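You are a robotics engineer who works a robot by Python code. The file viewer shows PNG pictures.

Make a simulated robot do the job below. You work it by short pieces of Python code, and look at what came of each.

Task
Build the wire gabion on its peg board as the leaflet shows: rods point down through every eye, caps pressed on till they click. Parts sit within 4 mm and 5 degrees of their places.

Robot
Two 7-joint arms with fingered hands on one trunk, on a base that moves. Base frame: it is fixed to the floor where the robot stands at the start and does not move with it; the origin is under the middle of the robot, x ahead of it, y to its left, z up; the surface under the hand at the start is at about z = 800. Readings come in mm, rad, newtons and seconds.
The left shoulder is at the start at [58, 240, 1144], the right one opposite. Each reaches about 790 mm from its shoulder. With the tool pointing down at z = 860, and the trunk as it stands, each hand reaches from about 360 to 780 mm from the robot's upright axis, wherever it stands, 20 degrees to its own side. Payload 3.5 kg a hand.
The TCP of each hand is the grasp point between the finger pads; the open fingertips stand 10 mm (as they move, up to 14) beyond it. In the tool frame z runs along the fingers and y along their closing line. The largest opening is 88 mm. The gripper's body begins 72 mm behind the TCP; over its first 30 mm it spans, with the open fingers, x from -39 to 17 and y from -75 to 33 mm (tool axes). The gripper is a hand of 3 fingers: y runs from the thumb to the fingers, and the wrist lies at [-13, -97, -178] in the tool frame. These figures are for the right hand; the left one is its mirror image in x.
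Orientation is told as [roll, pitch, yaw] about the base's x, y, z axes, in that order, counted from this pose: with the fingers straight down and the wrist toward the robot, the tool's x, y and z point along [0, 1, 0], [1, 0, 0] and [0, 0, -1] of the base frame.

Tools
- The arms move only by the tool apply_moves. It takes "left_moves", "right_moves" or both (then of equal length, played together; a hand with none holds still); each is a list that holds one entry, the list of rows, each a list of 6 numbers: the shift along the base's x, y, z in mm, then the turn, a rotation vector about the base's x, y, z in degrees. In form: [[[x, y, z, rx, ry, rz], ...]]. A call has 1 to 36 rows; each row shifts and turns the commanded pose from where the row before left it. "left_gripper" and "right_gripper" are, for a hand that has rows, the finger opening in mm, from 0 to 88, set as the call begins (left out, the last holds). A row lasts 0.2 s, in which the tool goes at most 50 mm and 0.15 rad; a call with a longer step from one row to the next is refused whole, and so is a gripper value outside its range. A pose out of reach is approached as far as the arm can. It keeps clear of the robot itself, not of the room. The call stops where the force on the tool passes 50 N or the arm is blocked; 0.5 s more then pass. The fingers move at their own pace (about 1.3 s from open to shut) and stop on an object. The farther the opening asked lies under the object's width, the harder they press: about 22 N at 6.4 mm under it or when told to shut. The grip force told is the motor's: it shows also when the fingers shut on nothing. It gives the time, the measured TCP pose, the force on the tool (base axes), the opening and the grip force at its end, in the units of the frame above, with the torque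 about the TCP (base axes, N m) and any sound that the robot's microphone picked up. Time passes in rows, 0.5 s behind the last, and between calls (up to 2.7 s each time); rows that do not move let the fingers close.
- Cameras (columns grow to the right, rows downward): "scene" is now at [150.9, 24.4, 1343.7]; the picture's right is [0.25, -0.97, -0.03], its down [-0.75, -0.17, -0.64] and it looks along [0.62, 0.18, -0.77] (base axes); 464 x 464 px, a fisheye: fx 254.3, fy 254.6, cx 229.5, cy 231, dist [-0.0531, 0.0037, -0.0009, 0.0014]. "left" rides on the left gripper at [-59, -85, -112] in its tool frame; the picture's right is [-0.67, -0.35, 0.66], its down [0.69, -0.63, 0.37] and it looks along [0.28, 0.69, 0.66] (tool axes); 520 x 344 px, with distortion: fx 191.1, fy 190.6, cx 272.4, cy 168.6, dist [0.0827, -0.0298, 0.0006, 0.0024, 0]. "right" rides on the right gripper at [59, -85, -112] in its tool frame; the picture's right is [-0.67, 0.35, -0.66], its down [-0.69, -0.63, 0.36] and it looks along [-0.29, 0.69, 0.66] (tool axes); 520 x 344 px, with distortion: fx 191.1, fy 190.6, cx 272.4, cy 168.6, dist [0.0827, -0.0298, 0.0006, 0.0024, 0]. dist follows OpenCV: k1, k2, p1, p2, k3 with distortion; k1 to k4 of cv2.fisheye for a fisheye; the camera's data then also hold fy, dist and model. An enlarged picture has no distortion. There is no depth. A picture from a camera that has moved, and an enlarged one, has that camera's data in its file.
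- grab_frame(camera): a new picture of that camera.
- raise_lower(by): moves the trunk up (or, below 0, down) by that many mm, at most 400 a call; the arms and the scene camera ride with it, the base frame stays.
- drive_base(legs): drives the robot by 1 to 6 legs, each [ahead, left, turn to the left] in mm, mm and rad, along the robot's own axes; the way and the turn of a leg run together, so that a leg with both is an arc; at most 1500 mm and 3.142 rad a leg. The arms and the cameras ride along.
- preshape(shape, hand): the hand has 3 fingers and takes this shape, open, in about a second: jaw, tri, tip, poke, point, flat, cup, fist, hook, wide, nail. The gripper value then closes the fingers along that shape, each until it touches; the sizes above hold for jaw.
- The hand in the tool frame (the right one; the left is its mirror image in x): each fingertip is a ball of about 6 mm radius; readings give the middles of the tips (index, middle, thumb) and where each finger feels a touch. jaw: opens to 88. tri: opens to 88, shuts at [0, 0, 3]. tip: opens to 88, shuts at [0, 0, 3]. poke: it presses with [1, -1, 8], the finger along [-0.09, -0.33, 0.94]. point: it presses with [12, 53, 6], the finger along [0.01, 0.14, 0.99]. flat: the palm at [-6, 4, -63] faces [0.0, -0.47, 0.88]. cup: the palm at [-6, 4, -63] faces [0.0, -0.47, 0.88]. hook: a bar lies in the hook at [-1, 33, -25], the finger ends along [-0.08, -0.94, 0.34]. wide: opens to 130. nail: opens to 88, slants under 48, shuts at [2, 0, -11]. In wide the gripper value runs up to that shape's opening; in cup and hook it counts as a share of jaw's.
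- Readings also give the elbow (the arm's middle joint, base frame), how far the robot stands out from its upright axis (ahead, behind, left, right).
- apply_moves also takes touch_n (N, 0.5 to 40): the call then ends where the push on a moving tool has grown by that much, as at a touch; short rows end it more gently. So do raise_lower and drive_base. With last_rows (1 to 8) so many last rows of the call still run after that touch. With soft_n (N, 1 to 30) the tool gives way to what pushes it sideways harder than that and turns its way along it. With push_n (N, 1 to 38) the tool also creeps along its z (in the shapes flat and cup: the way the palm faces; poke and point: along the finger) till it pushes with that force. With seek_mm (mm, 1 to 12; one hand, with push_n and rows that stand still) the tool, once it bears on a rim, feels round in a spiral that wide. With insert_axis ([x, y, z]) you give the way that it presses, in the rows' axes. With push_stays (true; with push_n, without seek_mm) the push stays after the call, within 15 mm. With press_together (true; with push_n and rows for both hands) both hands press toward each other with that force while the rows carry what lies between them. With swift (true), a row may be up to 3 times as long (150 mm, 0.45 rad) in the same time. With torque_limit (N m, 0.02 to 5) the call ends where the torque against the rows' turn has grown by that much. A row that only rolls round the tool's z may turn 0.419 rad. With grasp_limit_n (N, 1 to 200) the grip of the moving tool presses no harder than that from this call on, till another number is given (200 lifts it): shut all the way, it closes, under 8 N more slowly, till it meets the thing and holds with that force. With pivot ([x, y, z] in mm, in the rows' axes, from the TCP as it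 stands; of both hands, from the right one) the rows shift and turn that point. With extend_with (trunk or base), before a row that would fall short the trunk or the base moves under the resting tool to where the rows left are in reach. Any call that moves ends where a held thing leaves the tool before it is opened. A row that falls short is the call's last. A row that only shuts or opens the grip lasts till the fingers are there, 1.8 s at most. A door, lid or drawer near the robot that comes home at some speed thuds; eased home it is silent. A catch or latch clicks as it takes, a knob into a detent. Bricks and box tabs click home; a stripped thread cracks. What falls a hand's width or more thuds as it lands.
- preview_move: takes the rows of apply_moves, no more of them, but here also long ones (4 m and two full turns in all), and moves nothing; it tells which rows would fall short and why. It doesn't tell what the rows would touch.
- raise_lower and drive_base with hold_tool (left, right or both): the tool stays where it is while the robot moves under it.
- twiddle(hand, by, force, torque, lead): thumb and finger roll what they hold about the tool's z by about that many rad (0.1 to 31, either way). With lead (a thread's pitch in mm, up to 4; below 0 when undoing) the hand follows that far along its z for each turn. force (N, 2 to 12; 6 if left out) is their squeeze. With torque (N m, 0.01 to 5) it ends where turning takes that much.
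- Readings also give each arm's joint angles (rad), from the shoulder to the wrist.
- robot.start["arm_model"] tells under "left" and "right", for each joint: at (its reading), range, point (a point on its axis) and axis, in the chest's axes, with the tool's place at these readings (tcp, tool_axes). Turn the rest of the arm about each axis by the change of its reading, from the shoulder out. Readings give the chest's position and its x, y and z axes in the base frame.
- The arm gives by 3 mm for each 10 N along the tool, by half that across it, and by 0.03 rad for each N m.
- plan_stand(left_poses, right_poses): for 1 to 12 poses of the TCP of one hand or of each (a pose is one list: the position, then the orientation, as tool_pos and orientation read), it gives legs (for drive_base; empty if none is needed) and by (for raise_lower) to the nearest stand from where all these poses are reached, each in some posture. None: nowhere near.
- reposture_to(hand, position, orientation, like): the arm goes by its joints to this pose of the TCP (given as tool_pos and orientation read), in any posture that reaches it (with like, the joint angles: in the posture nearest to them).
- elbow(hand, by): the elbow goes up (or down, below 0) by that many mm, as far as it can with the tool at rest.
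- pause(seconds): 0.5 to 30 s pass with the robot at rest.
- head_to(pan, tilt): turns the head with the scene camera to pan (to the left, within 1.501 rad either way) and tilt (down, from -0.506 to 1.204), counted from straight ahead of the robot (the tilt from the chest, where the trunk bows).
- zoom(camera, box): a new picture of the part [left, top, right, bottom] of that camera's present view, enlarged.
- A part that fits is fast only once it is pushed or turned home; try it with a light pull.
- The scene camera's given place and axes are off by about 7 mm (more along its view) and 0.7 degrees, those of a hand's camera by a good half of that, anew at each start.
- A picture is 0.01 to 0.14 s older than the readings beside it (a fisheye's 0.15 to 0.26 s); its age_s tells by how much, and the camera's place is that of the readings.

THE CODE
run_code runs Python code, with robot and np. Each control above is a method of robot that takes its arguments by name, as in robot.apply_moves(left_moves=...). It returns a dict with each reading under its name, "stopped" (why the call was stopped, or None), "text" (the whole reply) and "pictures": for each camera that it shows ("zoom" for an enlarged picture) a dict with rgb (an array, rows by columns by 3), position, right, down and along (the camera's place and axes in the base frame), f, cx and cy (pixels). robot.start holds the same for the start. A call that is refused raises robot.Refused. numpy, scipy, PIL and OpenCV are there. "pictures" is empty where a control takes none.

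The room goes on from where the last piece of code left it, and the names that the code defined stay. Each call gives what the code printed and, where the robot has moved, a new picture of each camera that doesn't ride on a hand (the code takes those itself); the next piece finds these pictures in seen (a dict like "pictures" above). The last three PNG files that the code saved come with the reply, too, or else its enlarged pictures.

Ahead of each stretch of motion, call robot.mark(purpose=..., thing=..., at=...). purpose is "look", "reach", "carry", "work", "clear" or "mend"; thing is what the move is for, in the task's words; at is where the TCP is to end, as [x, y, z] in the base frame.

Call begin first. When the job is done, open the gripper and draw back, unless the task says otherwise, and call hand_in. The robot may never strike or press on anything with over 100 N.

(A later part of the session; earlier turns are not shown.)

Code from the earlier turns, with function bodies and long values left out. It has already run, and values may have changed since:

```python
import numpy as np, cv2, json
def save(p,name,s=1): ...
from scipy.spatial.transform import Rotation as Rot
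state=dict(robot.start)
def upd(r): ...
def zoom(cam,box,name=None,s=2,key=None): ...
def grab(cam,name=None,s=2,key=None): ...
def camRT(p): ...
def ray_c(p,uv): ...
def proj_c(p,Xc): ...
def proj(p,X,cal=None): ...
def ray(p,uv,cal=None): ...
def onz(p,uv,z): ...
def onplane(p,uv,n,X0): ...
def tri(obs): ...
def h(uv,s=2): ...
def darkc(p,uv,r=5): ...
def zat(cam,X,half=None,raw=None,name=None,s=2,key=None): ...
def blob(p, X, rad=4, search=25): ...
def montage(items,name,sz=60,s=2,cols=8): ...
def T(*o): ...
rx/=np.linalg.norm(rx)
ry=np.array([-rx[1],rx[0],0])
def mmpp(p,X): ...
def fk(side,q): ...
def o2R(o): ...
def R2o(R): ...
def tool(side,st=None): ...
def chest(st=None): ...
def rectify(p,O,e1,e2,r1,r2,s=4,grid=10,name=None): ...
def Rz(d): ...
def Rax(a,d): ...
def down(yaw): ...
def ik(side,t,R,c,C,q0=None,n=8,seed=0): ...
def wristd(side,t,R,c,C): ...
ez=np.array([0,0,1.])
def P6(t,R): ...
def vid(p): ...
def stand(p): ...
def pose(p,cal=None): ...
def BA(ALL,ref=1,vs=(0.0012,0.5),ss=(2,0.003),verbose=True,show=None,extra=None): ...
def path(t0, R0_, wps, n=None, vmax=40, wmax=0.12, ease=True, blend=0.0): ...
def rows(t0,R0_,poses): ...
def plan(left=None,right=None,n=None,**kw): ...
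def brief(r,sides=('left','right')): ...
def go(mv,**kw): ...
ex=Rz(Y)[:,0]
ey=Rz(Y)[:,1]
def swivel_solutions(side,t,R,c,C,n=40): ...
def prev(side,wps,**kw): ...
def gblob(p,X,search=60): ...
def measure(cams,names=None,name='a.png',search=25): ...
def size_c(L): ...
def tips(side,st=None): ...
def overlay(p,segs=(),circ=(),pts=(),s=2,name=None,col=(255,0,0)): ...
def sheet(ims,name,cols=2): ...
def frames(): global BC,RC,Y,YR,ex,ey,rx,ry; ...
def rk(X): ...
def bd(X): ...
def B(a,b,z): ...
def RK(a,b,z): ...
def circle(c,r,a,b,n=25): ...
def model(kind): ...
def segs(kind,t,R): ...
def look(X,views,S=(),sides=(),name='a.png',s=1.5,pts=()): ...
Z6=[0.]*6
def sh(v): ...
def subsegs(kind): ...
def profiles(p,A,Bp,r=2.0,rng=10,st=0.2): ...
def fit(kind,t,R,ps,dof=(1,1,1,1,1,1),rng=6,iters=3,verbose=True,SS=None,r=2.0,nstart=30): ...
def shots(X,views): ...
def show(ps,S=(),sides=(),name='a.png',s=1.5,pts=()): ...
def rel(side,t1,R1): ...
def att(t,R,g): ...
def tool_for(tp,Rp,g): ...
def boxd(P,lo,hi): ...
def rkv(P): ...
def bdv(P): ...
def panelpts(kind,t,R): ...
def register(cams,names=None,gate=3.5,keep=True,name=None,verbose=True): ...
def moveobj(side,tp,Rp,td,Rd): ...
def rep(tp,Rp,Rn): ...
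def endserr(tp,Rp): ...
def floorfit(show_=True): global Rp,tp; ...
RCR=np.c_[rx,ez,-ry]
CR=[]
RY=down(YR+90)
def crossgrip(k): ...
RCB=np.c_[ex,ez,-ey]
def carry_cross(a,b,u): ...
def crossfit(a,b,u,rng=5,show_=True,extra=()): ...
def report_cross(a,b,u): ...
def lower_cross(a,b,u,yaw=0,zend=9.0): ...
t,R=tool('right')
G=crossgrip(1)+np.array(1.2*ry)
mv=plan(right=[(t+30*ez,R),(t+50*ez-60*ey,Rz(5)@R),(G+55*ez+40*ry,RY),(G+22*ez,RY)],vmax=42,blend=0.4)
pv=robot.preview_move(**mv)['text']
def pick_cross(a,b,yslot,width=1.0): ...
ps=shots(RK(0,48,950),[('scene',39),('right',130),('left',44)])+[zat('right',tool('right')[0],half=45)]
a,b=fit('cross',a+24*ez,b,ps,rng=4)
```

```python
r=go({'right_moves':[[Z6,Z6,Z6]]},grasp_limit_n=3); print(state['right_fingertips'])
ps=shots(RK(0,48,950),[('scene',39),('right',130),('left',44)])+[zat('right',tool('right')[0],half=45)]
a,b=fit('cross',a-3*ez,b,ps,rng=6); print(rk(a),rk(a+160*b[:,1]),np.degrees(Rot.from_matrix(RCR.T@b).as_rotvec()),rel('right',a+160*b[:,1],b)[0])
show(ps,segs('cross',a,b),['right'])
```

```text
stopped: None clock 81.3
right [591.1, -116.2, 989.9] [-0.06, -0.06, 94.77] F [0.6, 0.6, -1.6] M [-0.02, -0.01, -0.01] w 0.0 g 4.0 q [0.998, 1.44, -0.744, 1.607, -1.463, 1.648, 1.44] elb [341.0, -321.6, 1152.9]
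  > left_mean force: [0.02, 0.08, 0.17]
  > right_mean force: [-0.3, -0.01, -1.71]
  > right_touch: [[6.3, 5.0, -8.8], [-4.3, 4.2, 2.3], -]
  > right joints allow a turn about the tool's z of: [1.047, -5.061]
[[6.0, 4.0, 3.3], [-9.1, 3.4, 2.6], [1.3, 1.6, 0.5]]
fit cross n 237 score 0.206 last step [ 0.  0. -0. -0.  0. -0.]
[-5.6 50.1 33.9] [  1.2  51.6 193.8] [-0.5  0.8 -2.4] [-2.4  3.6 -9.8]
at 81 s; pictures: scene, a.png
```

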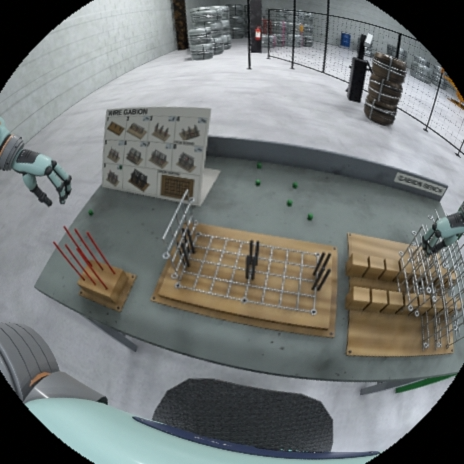

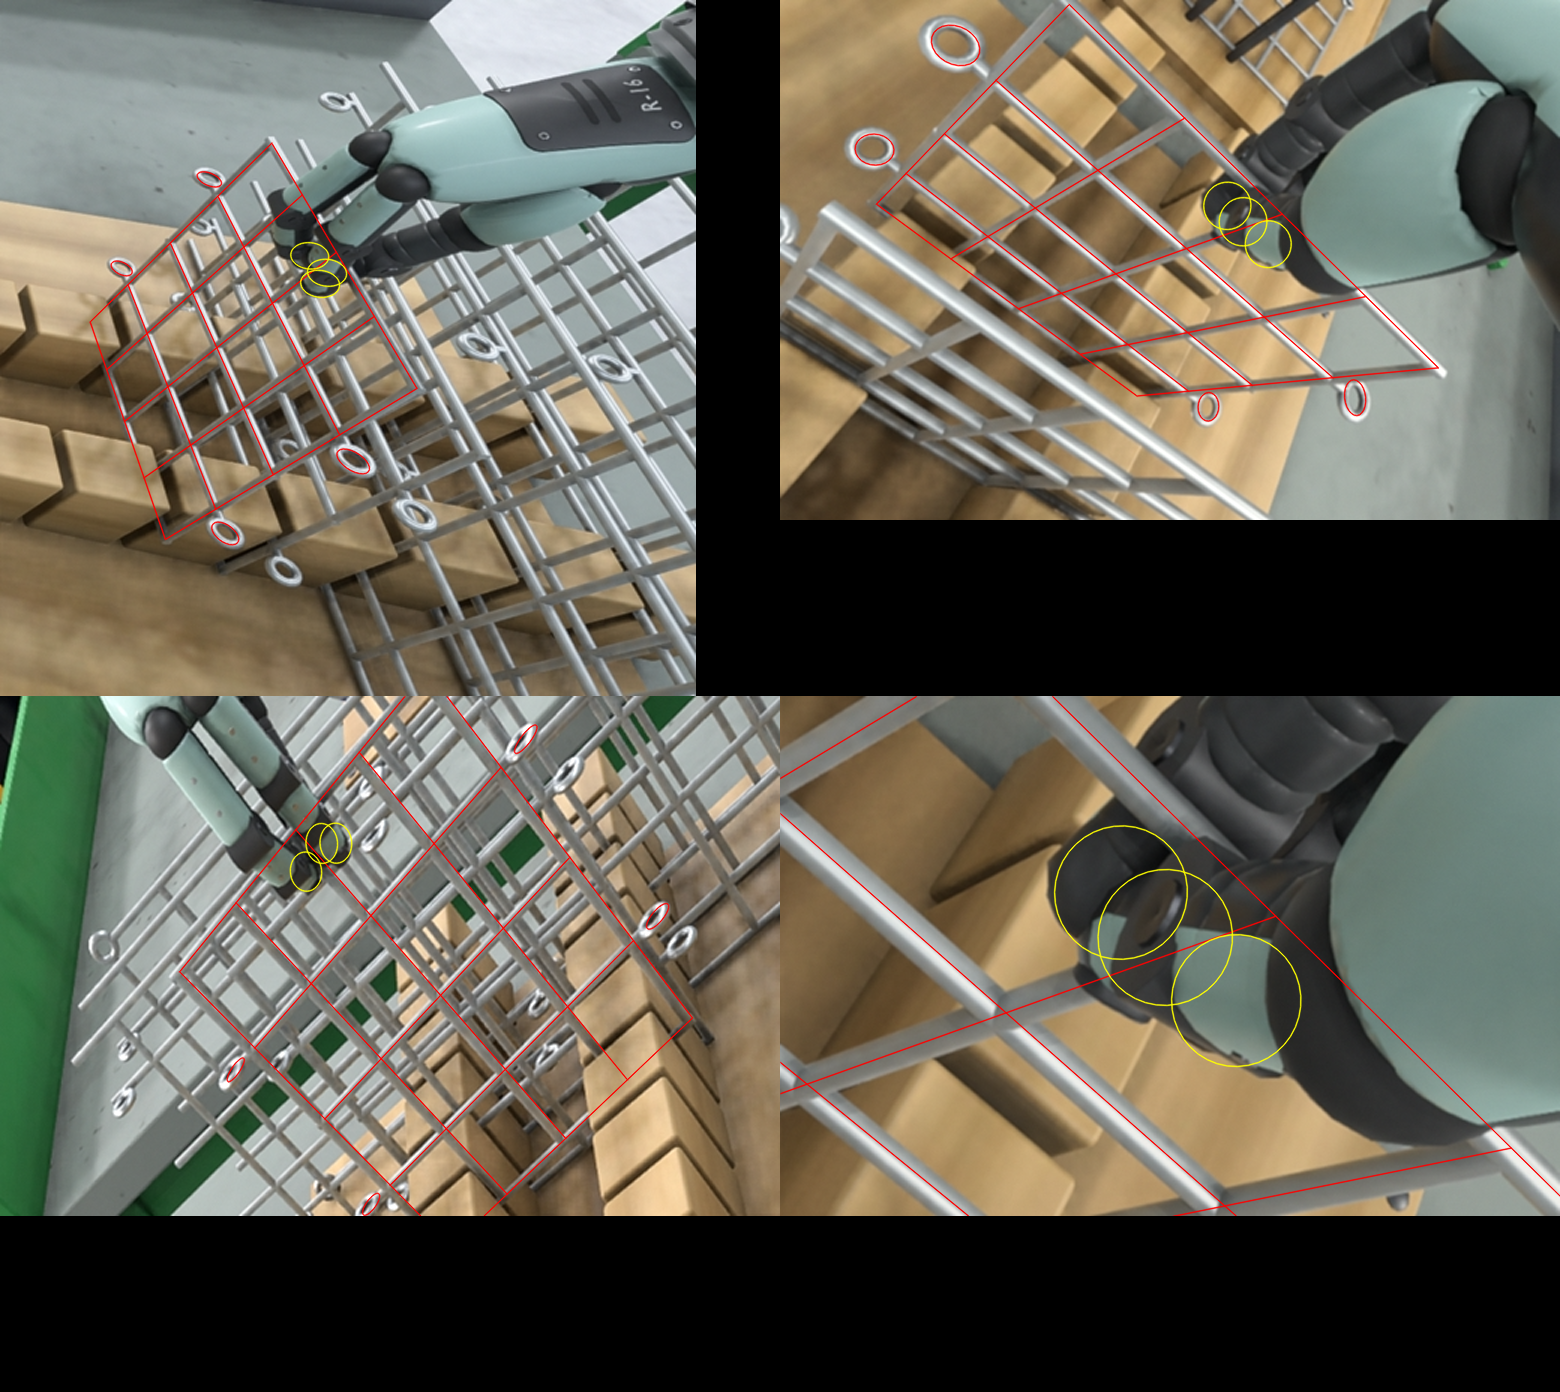

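```python
def crossfit2(a,b,u,yaws=(0,),rng=5):
    register(['scene','right','left'],verbose=False); top=a+160*b[:,1]
    ps=shots(a+80*b[:,1],[('scene',45),('right',130),('left',60)]); best=None
    for y in yaws:
        b0=Rz(y)@b; a1,b1=fit('cross',top-160*b0[:,1],b0,ps,rng=rng,verbose=False,nstart=20); sc=score('cross',a1,b1,ps)
        if best is None or sc>best[0]: best=(sc,a1,b1)
    print('score',round(best[0],3)); a,b=best[1:]; report_cross(a,b,u); show(ps,segs('cross',a,b)); return a,b,ps
def score(kind,t,R,ps,SS=None,r=2.0):
    SS=subsegs(kind) if SS is None else SS; A=t+SS[:,0]@R.T; Bp=t+SS[:,1]@R.T; v=[]
    for p in ps:
        if p is None: continue
        I,m,Rs=profiles(p,A,Bp,r,10,0.2); v+=list(Rs[:,50])
    return float(np.mean(v))
o=carry_cross(a,b,0)
if o is not None: a,b,ps=crossfit2(*o,0,yaws=(-16,-8,0,8,16))
```

```text
every row is in reach
stopped: None clock 85.8
right [552.0, 271.9, 1073.9] [-0.34, 0.23, 94.42] F [-0.5, 0.3, -1.5] M [-0.03, -0.02, 0.03] w 0.0 g 3.4 q [1.609, 0.6, -0.939, 1.58, -1.864, 1.499, 2.447] elb [492.2, -88.3, 1163.2]
  > right_touch: [-, [-6.1, 5.2, 2.0], -]
  > right joints allow a turn about the tool's z of: [0.349, -1.396]
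score 0.294
bottom [ -4.6   1.1 103.4] top [  7.6   1.6 263. ] rot [0.75, 23.71, -4.33]
at 86 s; pictures: scene, a.png
```

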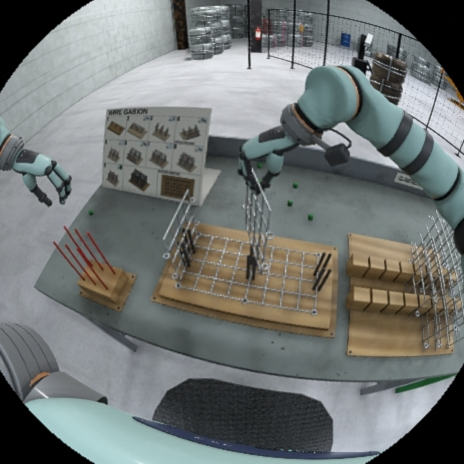

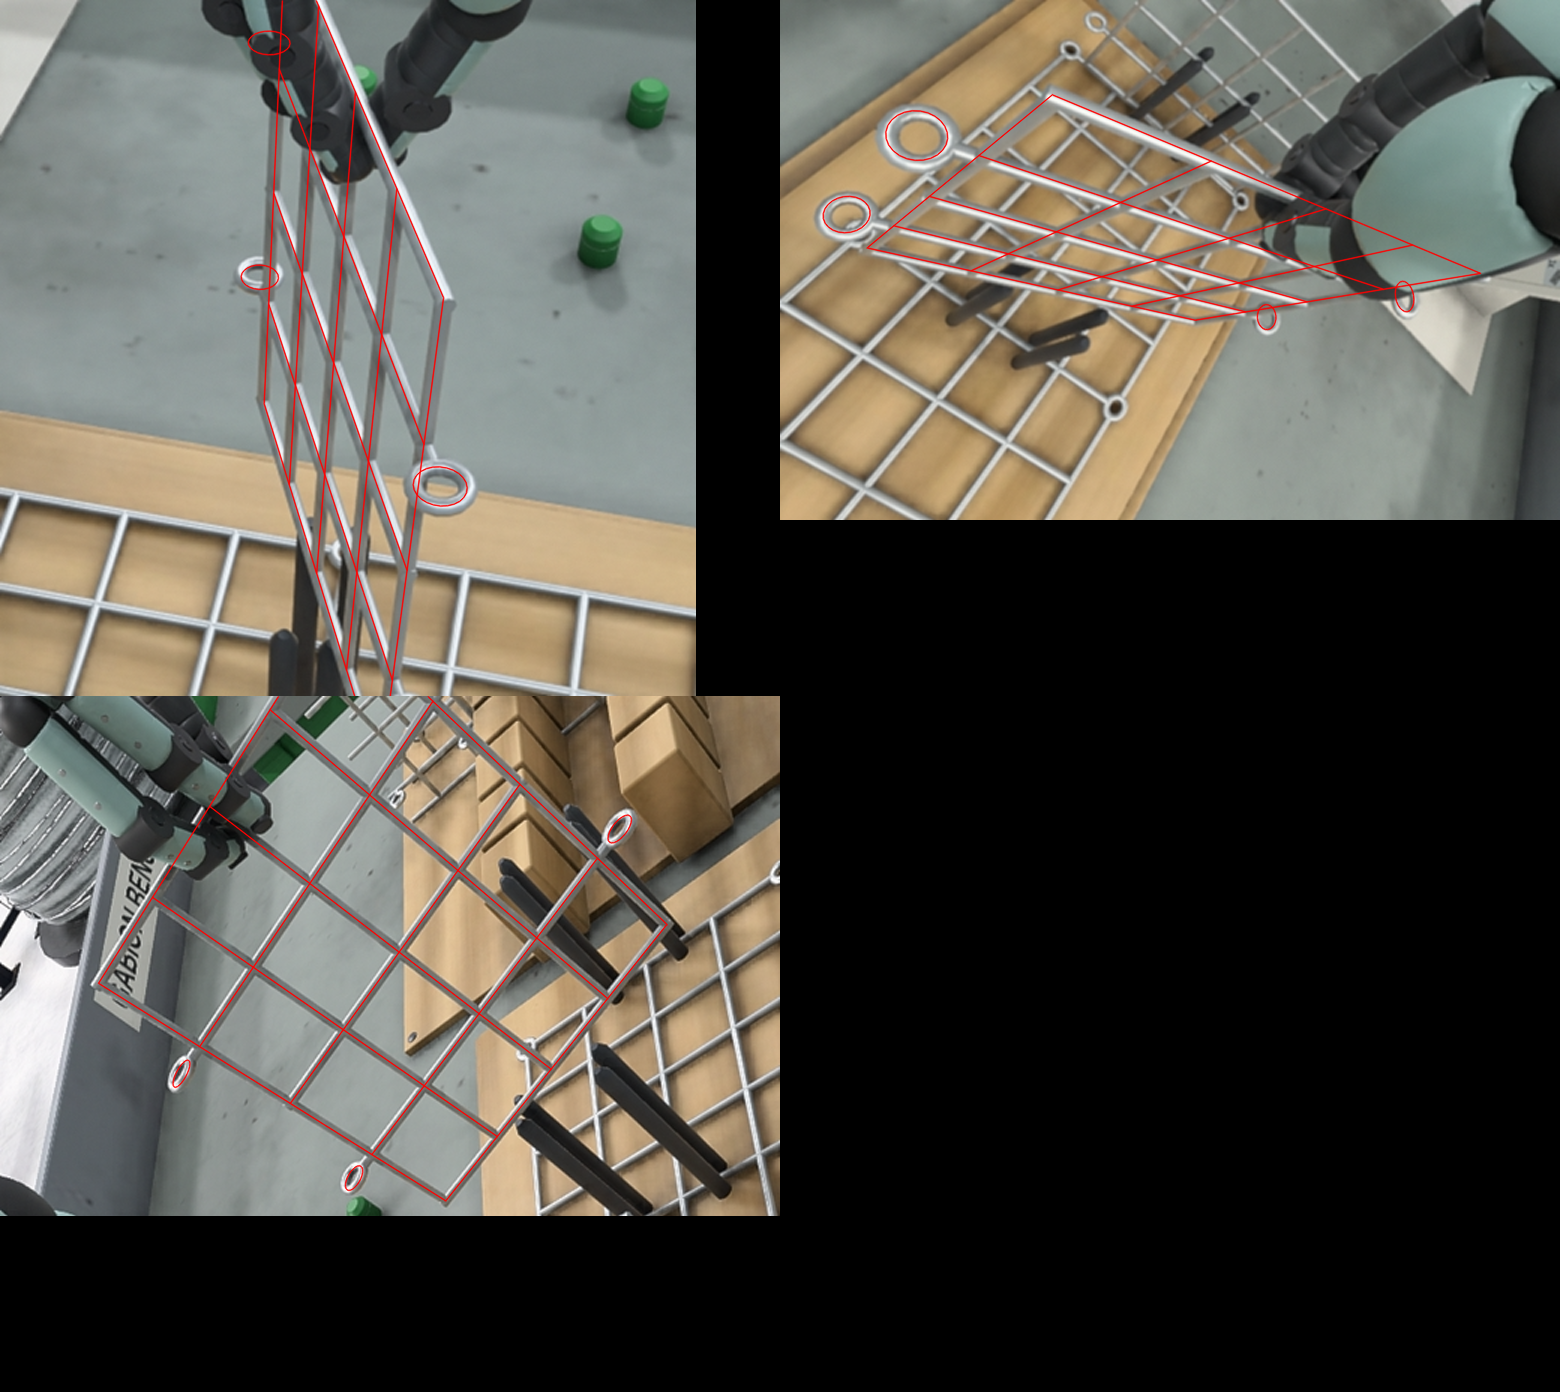

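```python
mv=plan(right=[moveobj('right',a,b,B(0,0,102),RCB)],vmax=10,wmax=0.07); mv['right_moves'][0]+=[Z6]; pv=robot.preview_move(**mv)['text']; print(pv.split('\n')[0])
if pv.startswith('every'):
    r=go(mv)
    a,b,ps=crossfit2(B(0,0,102),RCB,0,yaws=(-5,0,5),rng=6)
```

```text
every row is in reach
stopped: None clock 88.1
right [543.5, 270.0, 1072.3] [-4.3, 0.0, 70.36] F [-0.1, -0.2, -1.6] M [-0.01, 0.0, -0.03] w 0.0 g 3.5 q [1.566, 0.599, -0.895, 1.813, -2.306, 1.593, 3.009] elb [488.9, -94.0, 1155.3]
  > right_touch: [-, [-6.0, 5.2, 2.7], -]
  > right joints allow a turn about the tool's z of: [0.0, -2.269]
score 0.245
bottom [ -5.6   3.5 101.2] top [ -0.   -0.3 261.1] rot [1.35, -0.97, -2.0]
at 88 s; pictures: scene, a.png
```

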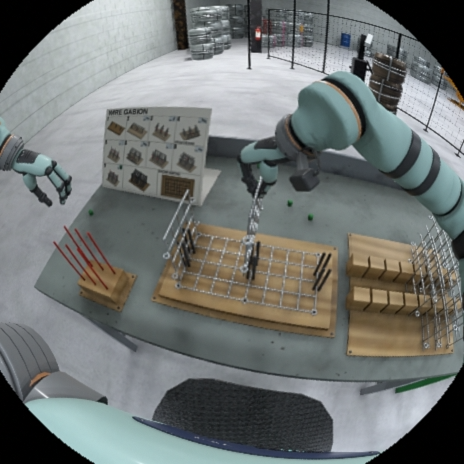

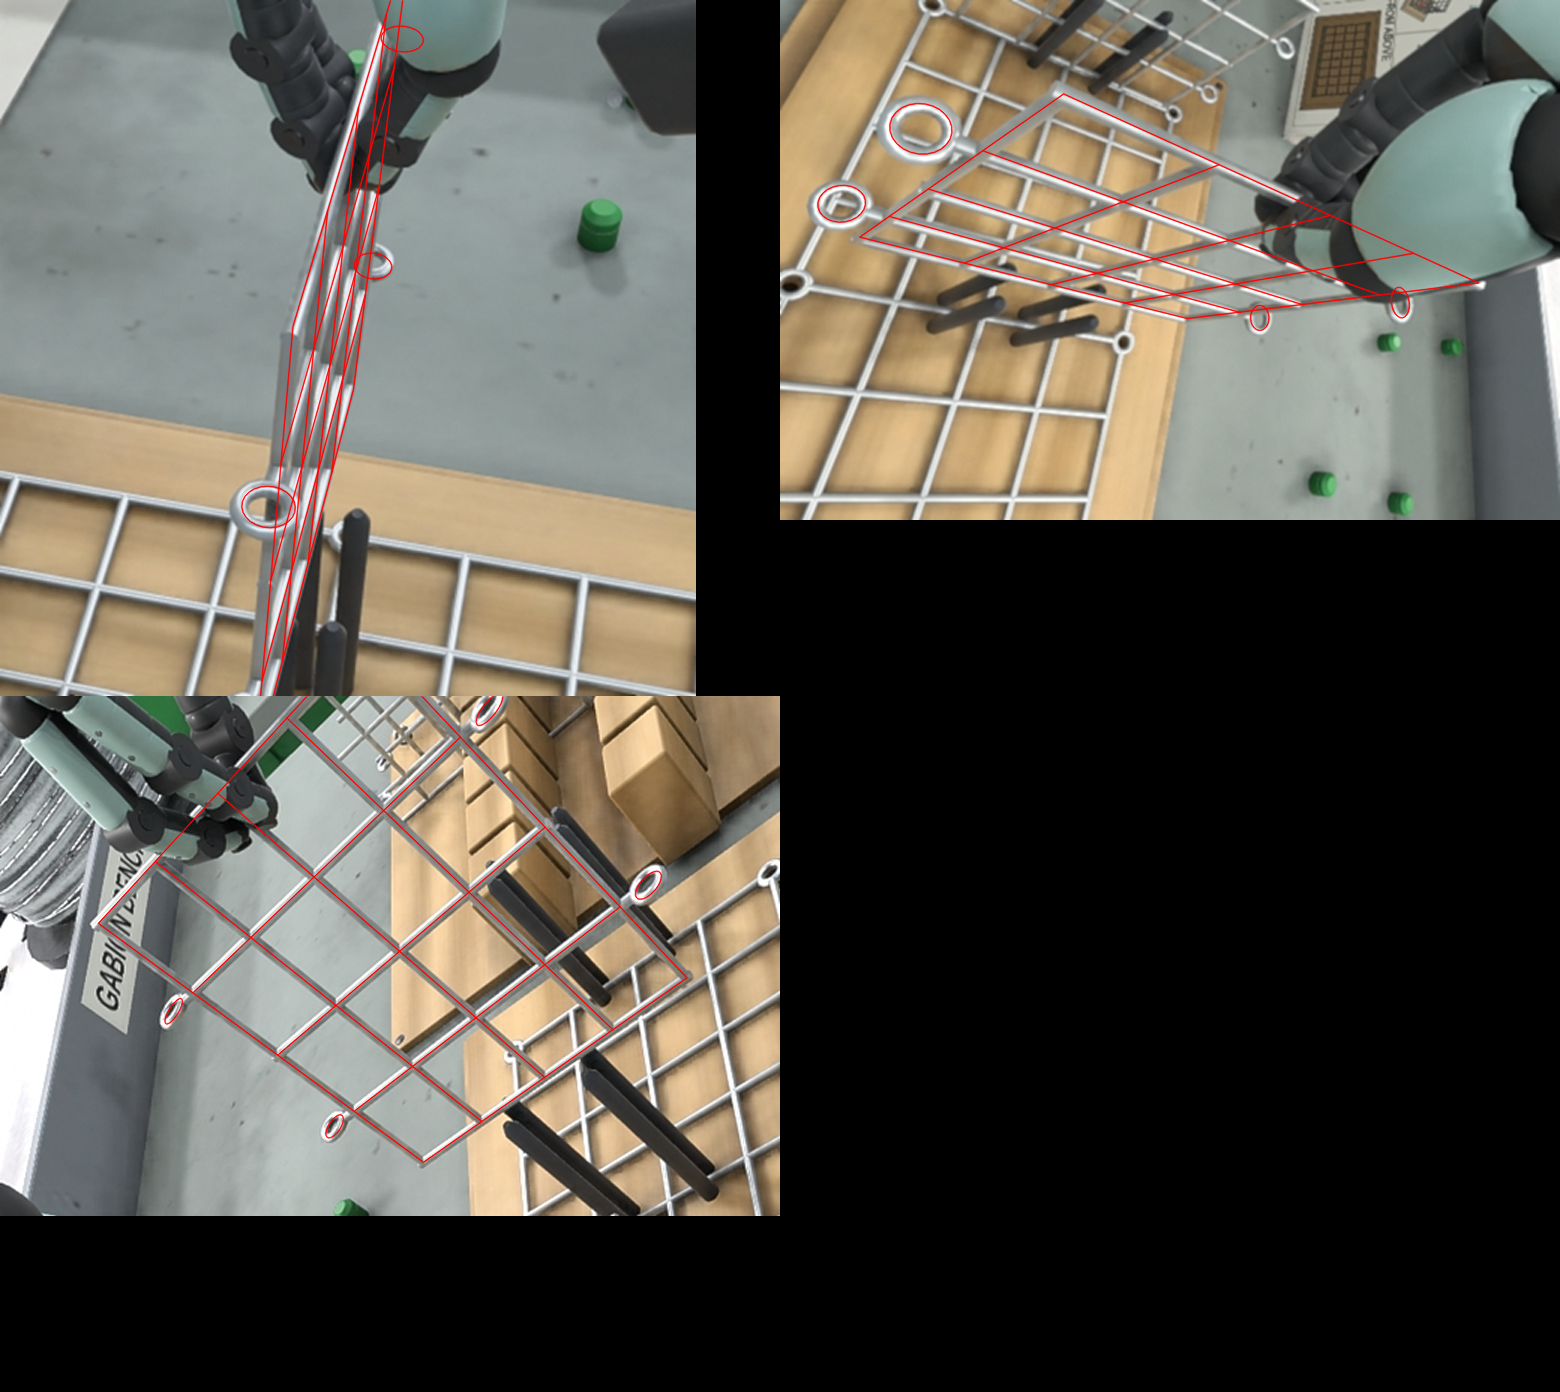

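```python
o=lower_cross(a,b,0,yaw=1.0,zend=11)
if o is not None: a,b,ps=crossfit(o,RCB@Rax([0,0,1],-2),0,rng=4)
```

```text
every row is in reach
stopped: None clock 92.8
right [549.2, 271.6, 981.7] [-4.58, -0.11, 71.51] F [-0.5, 0.0, -1.6] M [0.0, -0.01, 0.02] w 0.0 g 2.8 q [1.384, 0.565, -0.977, 1.831, -2.428, 1.456, 3.018] elb [484.9, -100.3, 1094.1]
  > right_touch: [-, [-5.8, 5.5, 2.7], -]
  > right joints allow a turn about the tool's z of: [0.175, -2.618]
fit cross n 222 score 0.216 last step [ 0.  0. -0. -0.  0. -0.]
bottom [ 1.1  1.1 10.8] top [  5.7   0.5 170.8] rot [0.23, 0.07, -1.65]
at 93 s; pictures: scene, a.png
```

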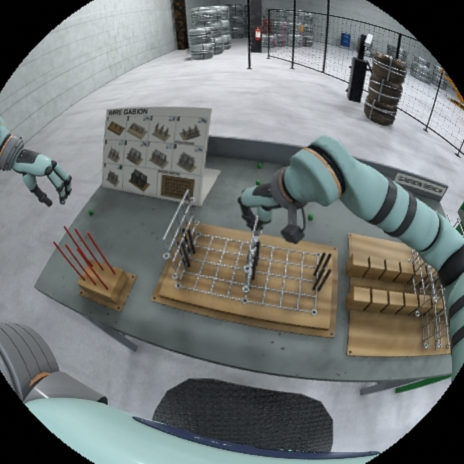

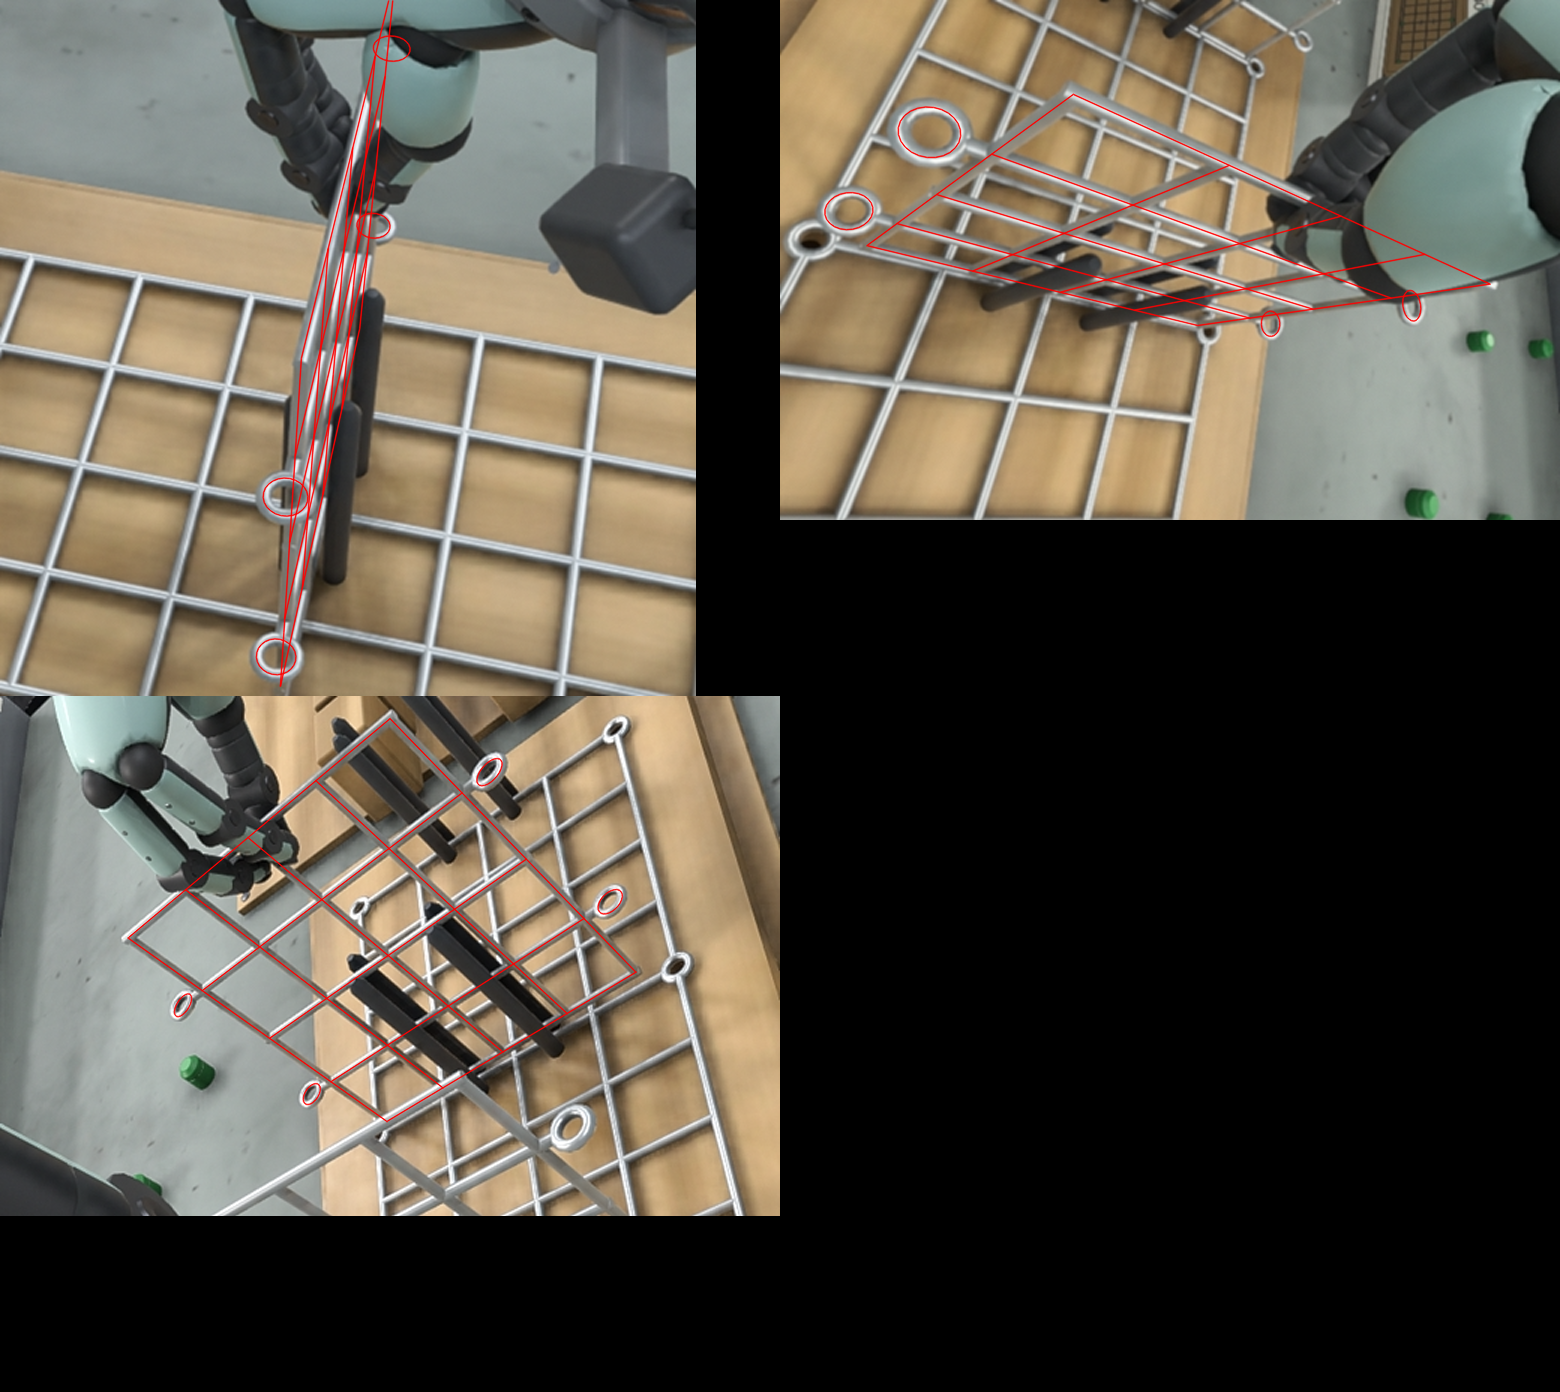

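```python
def seat_cross(a,b,u):
    eb=bd(a)-[0,u,0]; et=bd(a+160*b[:,1])-[0,u,0]; drop=abs(et[0]-eb[0])*69/160
    yaw=-np.degrees(Rot.from_matrix(RCB.T@b).as_rotvec())[1]
    r1=sh(-eb[0]*ex+(0.5-et[1])*ey*0.5); r1[5]=yaw
    d=-(et[0]-eb[0])*ex-(drop+0.3)*ez
    return go({'right_moves':[[r1,sh(-(eb[2]-6.8-drop)*ez),sh(d/2),sh(d/2)]]},touch_n=4)
seat_cross(a,b,0)
a,b,ps=crossfit(B(0,0,7),RCB,0,rng=3,show_=False)
```

```text
stopped: None clock 93.9
right [543.8, 269.7, 977.5] [-4.7, -0.17, 71.51] F [-0.6, -0.1, 0.2] M [0.03, -0.02, 0.0] w 0.0 g 2.8 q [1.361, 0.559, -0.967, 1.854, -2.459, 1.477, 3.021] elb [479.6, -99.7, 1086.0]
  > right_touch: [-, [-4.6, 4.0, 3.2], -]
  > right joints allow a turn about the tool's z of: [0.175, -2.793]
fit cross n 221 score 0.206 last step [ 0.  0. -0.  0. -0. -0.]
bottom [0.  1.3 7.3] top [ -0.3  -0.2 167.3] rot [0.55, 0.49, 0.12]
at 94 s; pictures: scene, 1193_zoom.png, 1195_zoom.png, 1197_zoom.png
```

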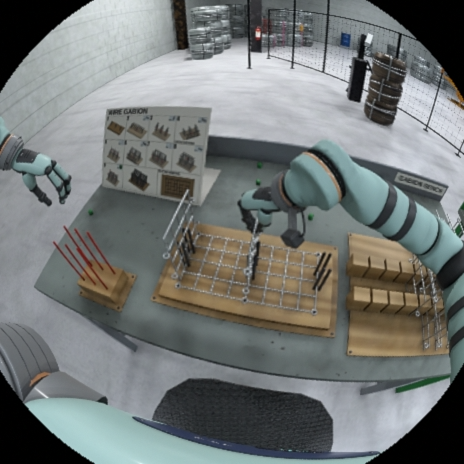

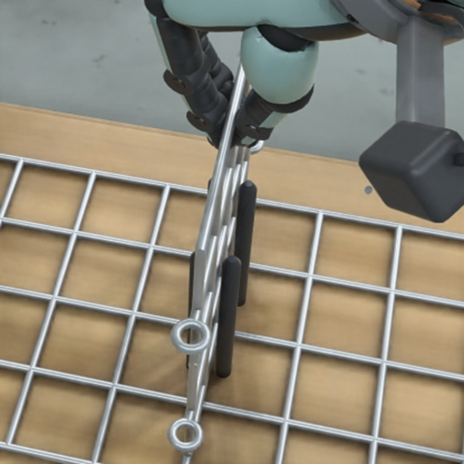

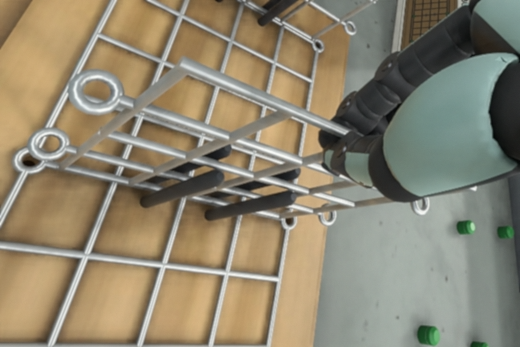

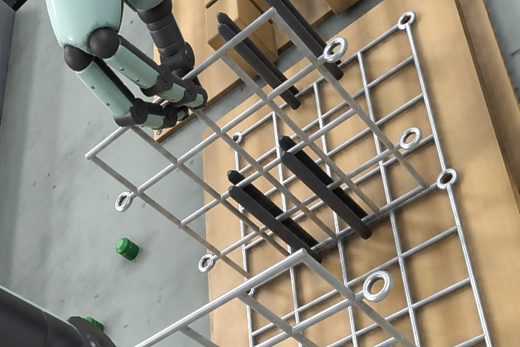

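```python
robot.mark(purpose='clear',thing='cross panel',at=(tool('right')[0]+30*ez).tolist())
r=go({'right_moves':[[Z6,Z6]]},right_gripper=20)
t,R=tool('right'); G=crossgrip(2)+np.array(-1.7*ry)
robot.mark(purpose='reach',thing='cross panel',at=G.tolist())
mv=plan(right=[(t+30*ez,R),(t+50*ez-60*ey,Rz(5)@R),(G+55*ez+40*ry,RY),(G+22*ez,RY)],vmax=42,blend=0.4)
pv=robot.preview_move(**mv)['text']; print(pv.split('\n')[0])
if pv.startswith('every'):
    r=go(mv)
    a,b,ps=crossfit(a,b,0,rng=3,show_=False); XM=(a,b)
    ps2=shots(RK(0,0,930),[('scene',39),('right',130),('left',44)])
    a,b=fit('cross',*CR[2],ps2,rng=2); print(rk(a),rk(a+160*b[:,1])); print([rk(x) for x in tips('right')])
    show(ps2,segs('cross',a,b),['right'])
```

```text
stopped: None clock 95.5
right [543.6, 270.8, 977.7] [-4.58, -0.11, 71.51] F [-0.6, 0.5, 0.0] M [0.02, 0.01, 0.0] w 19.1 g 0.0 q [1.361, 0.559, -0.967, 1.854, -2.459, 1.477, 3.019] elb [479.0, -100.6, 1088.0]
  > left_mean force: [0.15, 0.07, 0.01]
  > right_mean force: [0.13, -0.09, 0.01]
  > right joints allow a turn about the tool's z of: [0.175, -2.793]
every row is in reach
stopped: None clock 99.1
right [596.0, -161.4, 989.5] [0.23, -0.17, 94.88] F [0.1, 0.1, 0.6] M [-0.02, 0.0, 0.01] w 19.0 g 0.0 q [0.923, 1.436, -0.642, 1.477, -1.538, 1.805, 1.262] elb [335.7, -323.5, 1145.7]
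  > right joints allow a turn about the tool's z of: [1.222, -4.887]
fit cross n 223 score 0.23 last step [-0.  0. -0. -0. -0. -0.]
bottom [0.3 1.  6.9] top [ -0.1   1.2 166.9] rot [-0.07, 0.31, 0.15]
fit cross n 223 score 0.222 last step [ 0.  0. -0. -0.  0. -0.]
[ 0.2 -0.1  2.1] [  0.4  -0.3 162.1]
[array([ -5.3,  18.9, 180.4]), array([  8.4,  18.6, 180.8]), array([ -0. , -15.5, 181.1])]
at 99 s; pictures: scene, a.png
```

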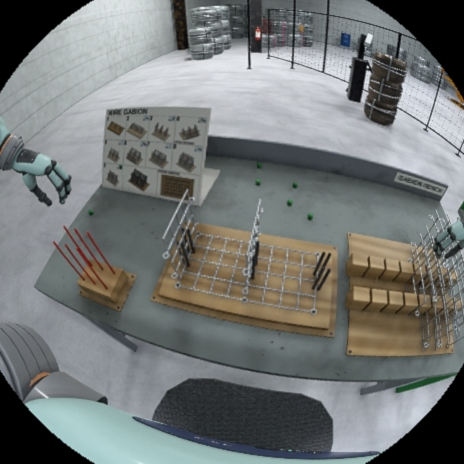

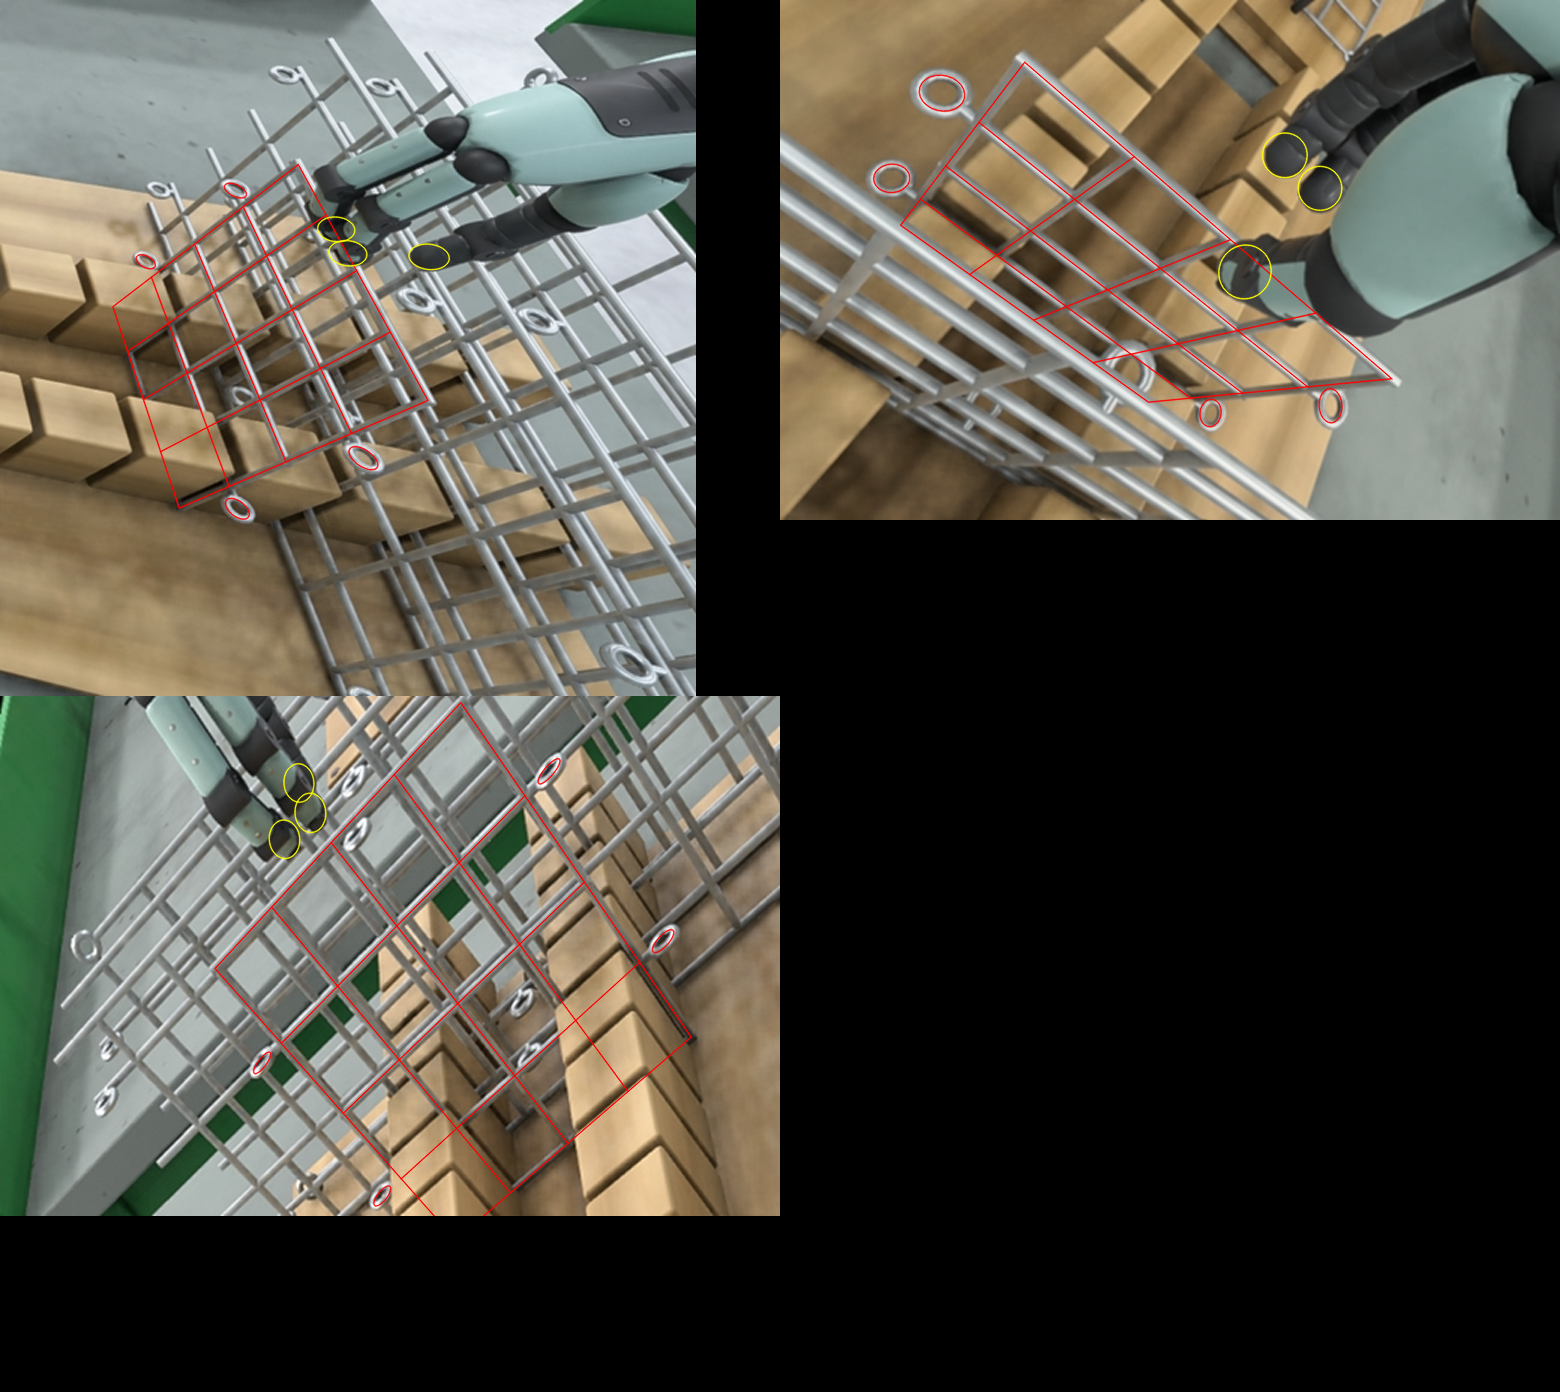

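```python
def pick_top(topw,yslot,lim,below=2.7,xoff=0.3):
    tt=np.array([rk(x) for x in tips('right')]); top=rk(topw)
    d=(top[0]-(tt[0,0]+tt[1,0])/2+xoff)*rx+((top[1]+yslot)/2-((tt[0,1]+tt[1,1])/2+tt[2,1])/2)*ry; dz=top[2]-below-tt[:,2].mean()
    r=go({'right_moves':[[sh(d+dz*0.5*ez),sh(dz*0.35*ez),sh(dz*0.15*ez)]]})
    r=go({'right_moves':[[Z6,Z6]]},right_gripper=0,grasp_limit_n=lim); print(state['right_fingertips'])
pick_top(a+160*b[:,1],0,4)
robot.mark(purpose='carry',thing='cross panel',at=B(0,-160,166).tolist())
r=go({'right_moves':[[sh(4*ez),sh(10*ez),sh(10*ez),Z6,Z6]]}); print(state['right_fingertips'])
ps=shots(RK(0,0,950),[('scene',39),('right',130),('left',44)])+[zat('right',tool('right')[0],half=45)]
a,b=fit('cross',a+24*ez,b,ps,rng=5); print(rk(a),rk(a+160*b[:,1]),np.degrees(Rot.from_matrix(RCR.T@b).as_rotvec()),rel('right',a+160*b[:,1],b)[0])
show(ps,segs('cross',a,b),['right'])
```

```text
stopped: None clock 100.0
right [596.0, -164.0, 968.2] [0.23, -0.29, 94.88] F [-0.7, 0.7, 0.2] M [0.04, 0.03, 0.0] w 19.0 g 0.1 q [0.881, 1.422, -0.646, 1.475, -1.531, 1.759, 1.251] elb [334.5, -327.3, 1136.6]
  > right joints allow a turn about the tool's z of: [1.047, -4.887]
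stopped: None clock 101.5
right [596.0, -164.1, 968.1] [0.23, -0.17, 94.88] F [0.4, -0.4, 0.2] M [-0.02, -0.01, 0.05] w 0.2 g 3.6 q [0.881, 1.422, -0.646, 1.475, -1.532, 1.759, 1.251] elb [334.5, -327.3, 1136.6]
  > left_mean force: [0.1, 0.03, -0.07]
  > right_mean force: [-0.02, -0.04, -0.05]
  > right_touch: [[5.0, 2.5, 2.3], [-10.3, 1.8, 2.6], [-0.1, -2.3, 3.0]]
  > right joints allow a turn about the tool's z of: [1.047, -4.887]
[[4.6, 7.6, 2.7], [-9.9, 5.5, 4.5], [0.4, -5.5, 2.6]]
stopped: None clock 102.8
right [595.8, -163.2, 991.3] [0.23, -0.17, 94.88] F [-0.4, 0.4, -2.1] M [0.02, -0.01, 0.03] w 0.2 g 4.0 q [0.923, 1.445, -0.641, 1.48, -1.531, 1.806, 1.26] elb [335.3, -325.6, 1148.6]
  > left_mean force: [-0.2, 0.01, -0.06]
  > right_mean force: [0.04, -0.12, -1.42]
  > right_touch: [[3.8, 2.0, 3.5], [-9.2, 1.8, 4.1], [-0.4, -1.8, 3.6]]
  > right joints allow a turn about the tool's z of: [1.222, -4.887]
[[4.0, 7.0, 2.9], [-9.5, 5.2, 3.8], [0.4, -5.5, 2.6]]
fit cross n 235 score 0.22 last step [-0. -0.  0. -0.  0.  0.]
[-1.5  0.3 24.6] [ -0.5   2.  184.6] [-0.6 -0.9 -0.4] [-0.3  1.2  0.9]
at 103 s; pictures: scene, a.png
```

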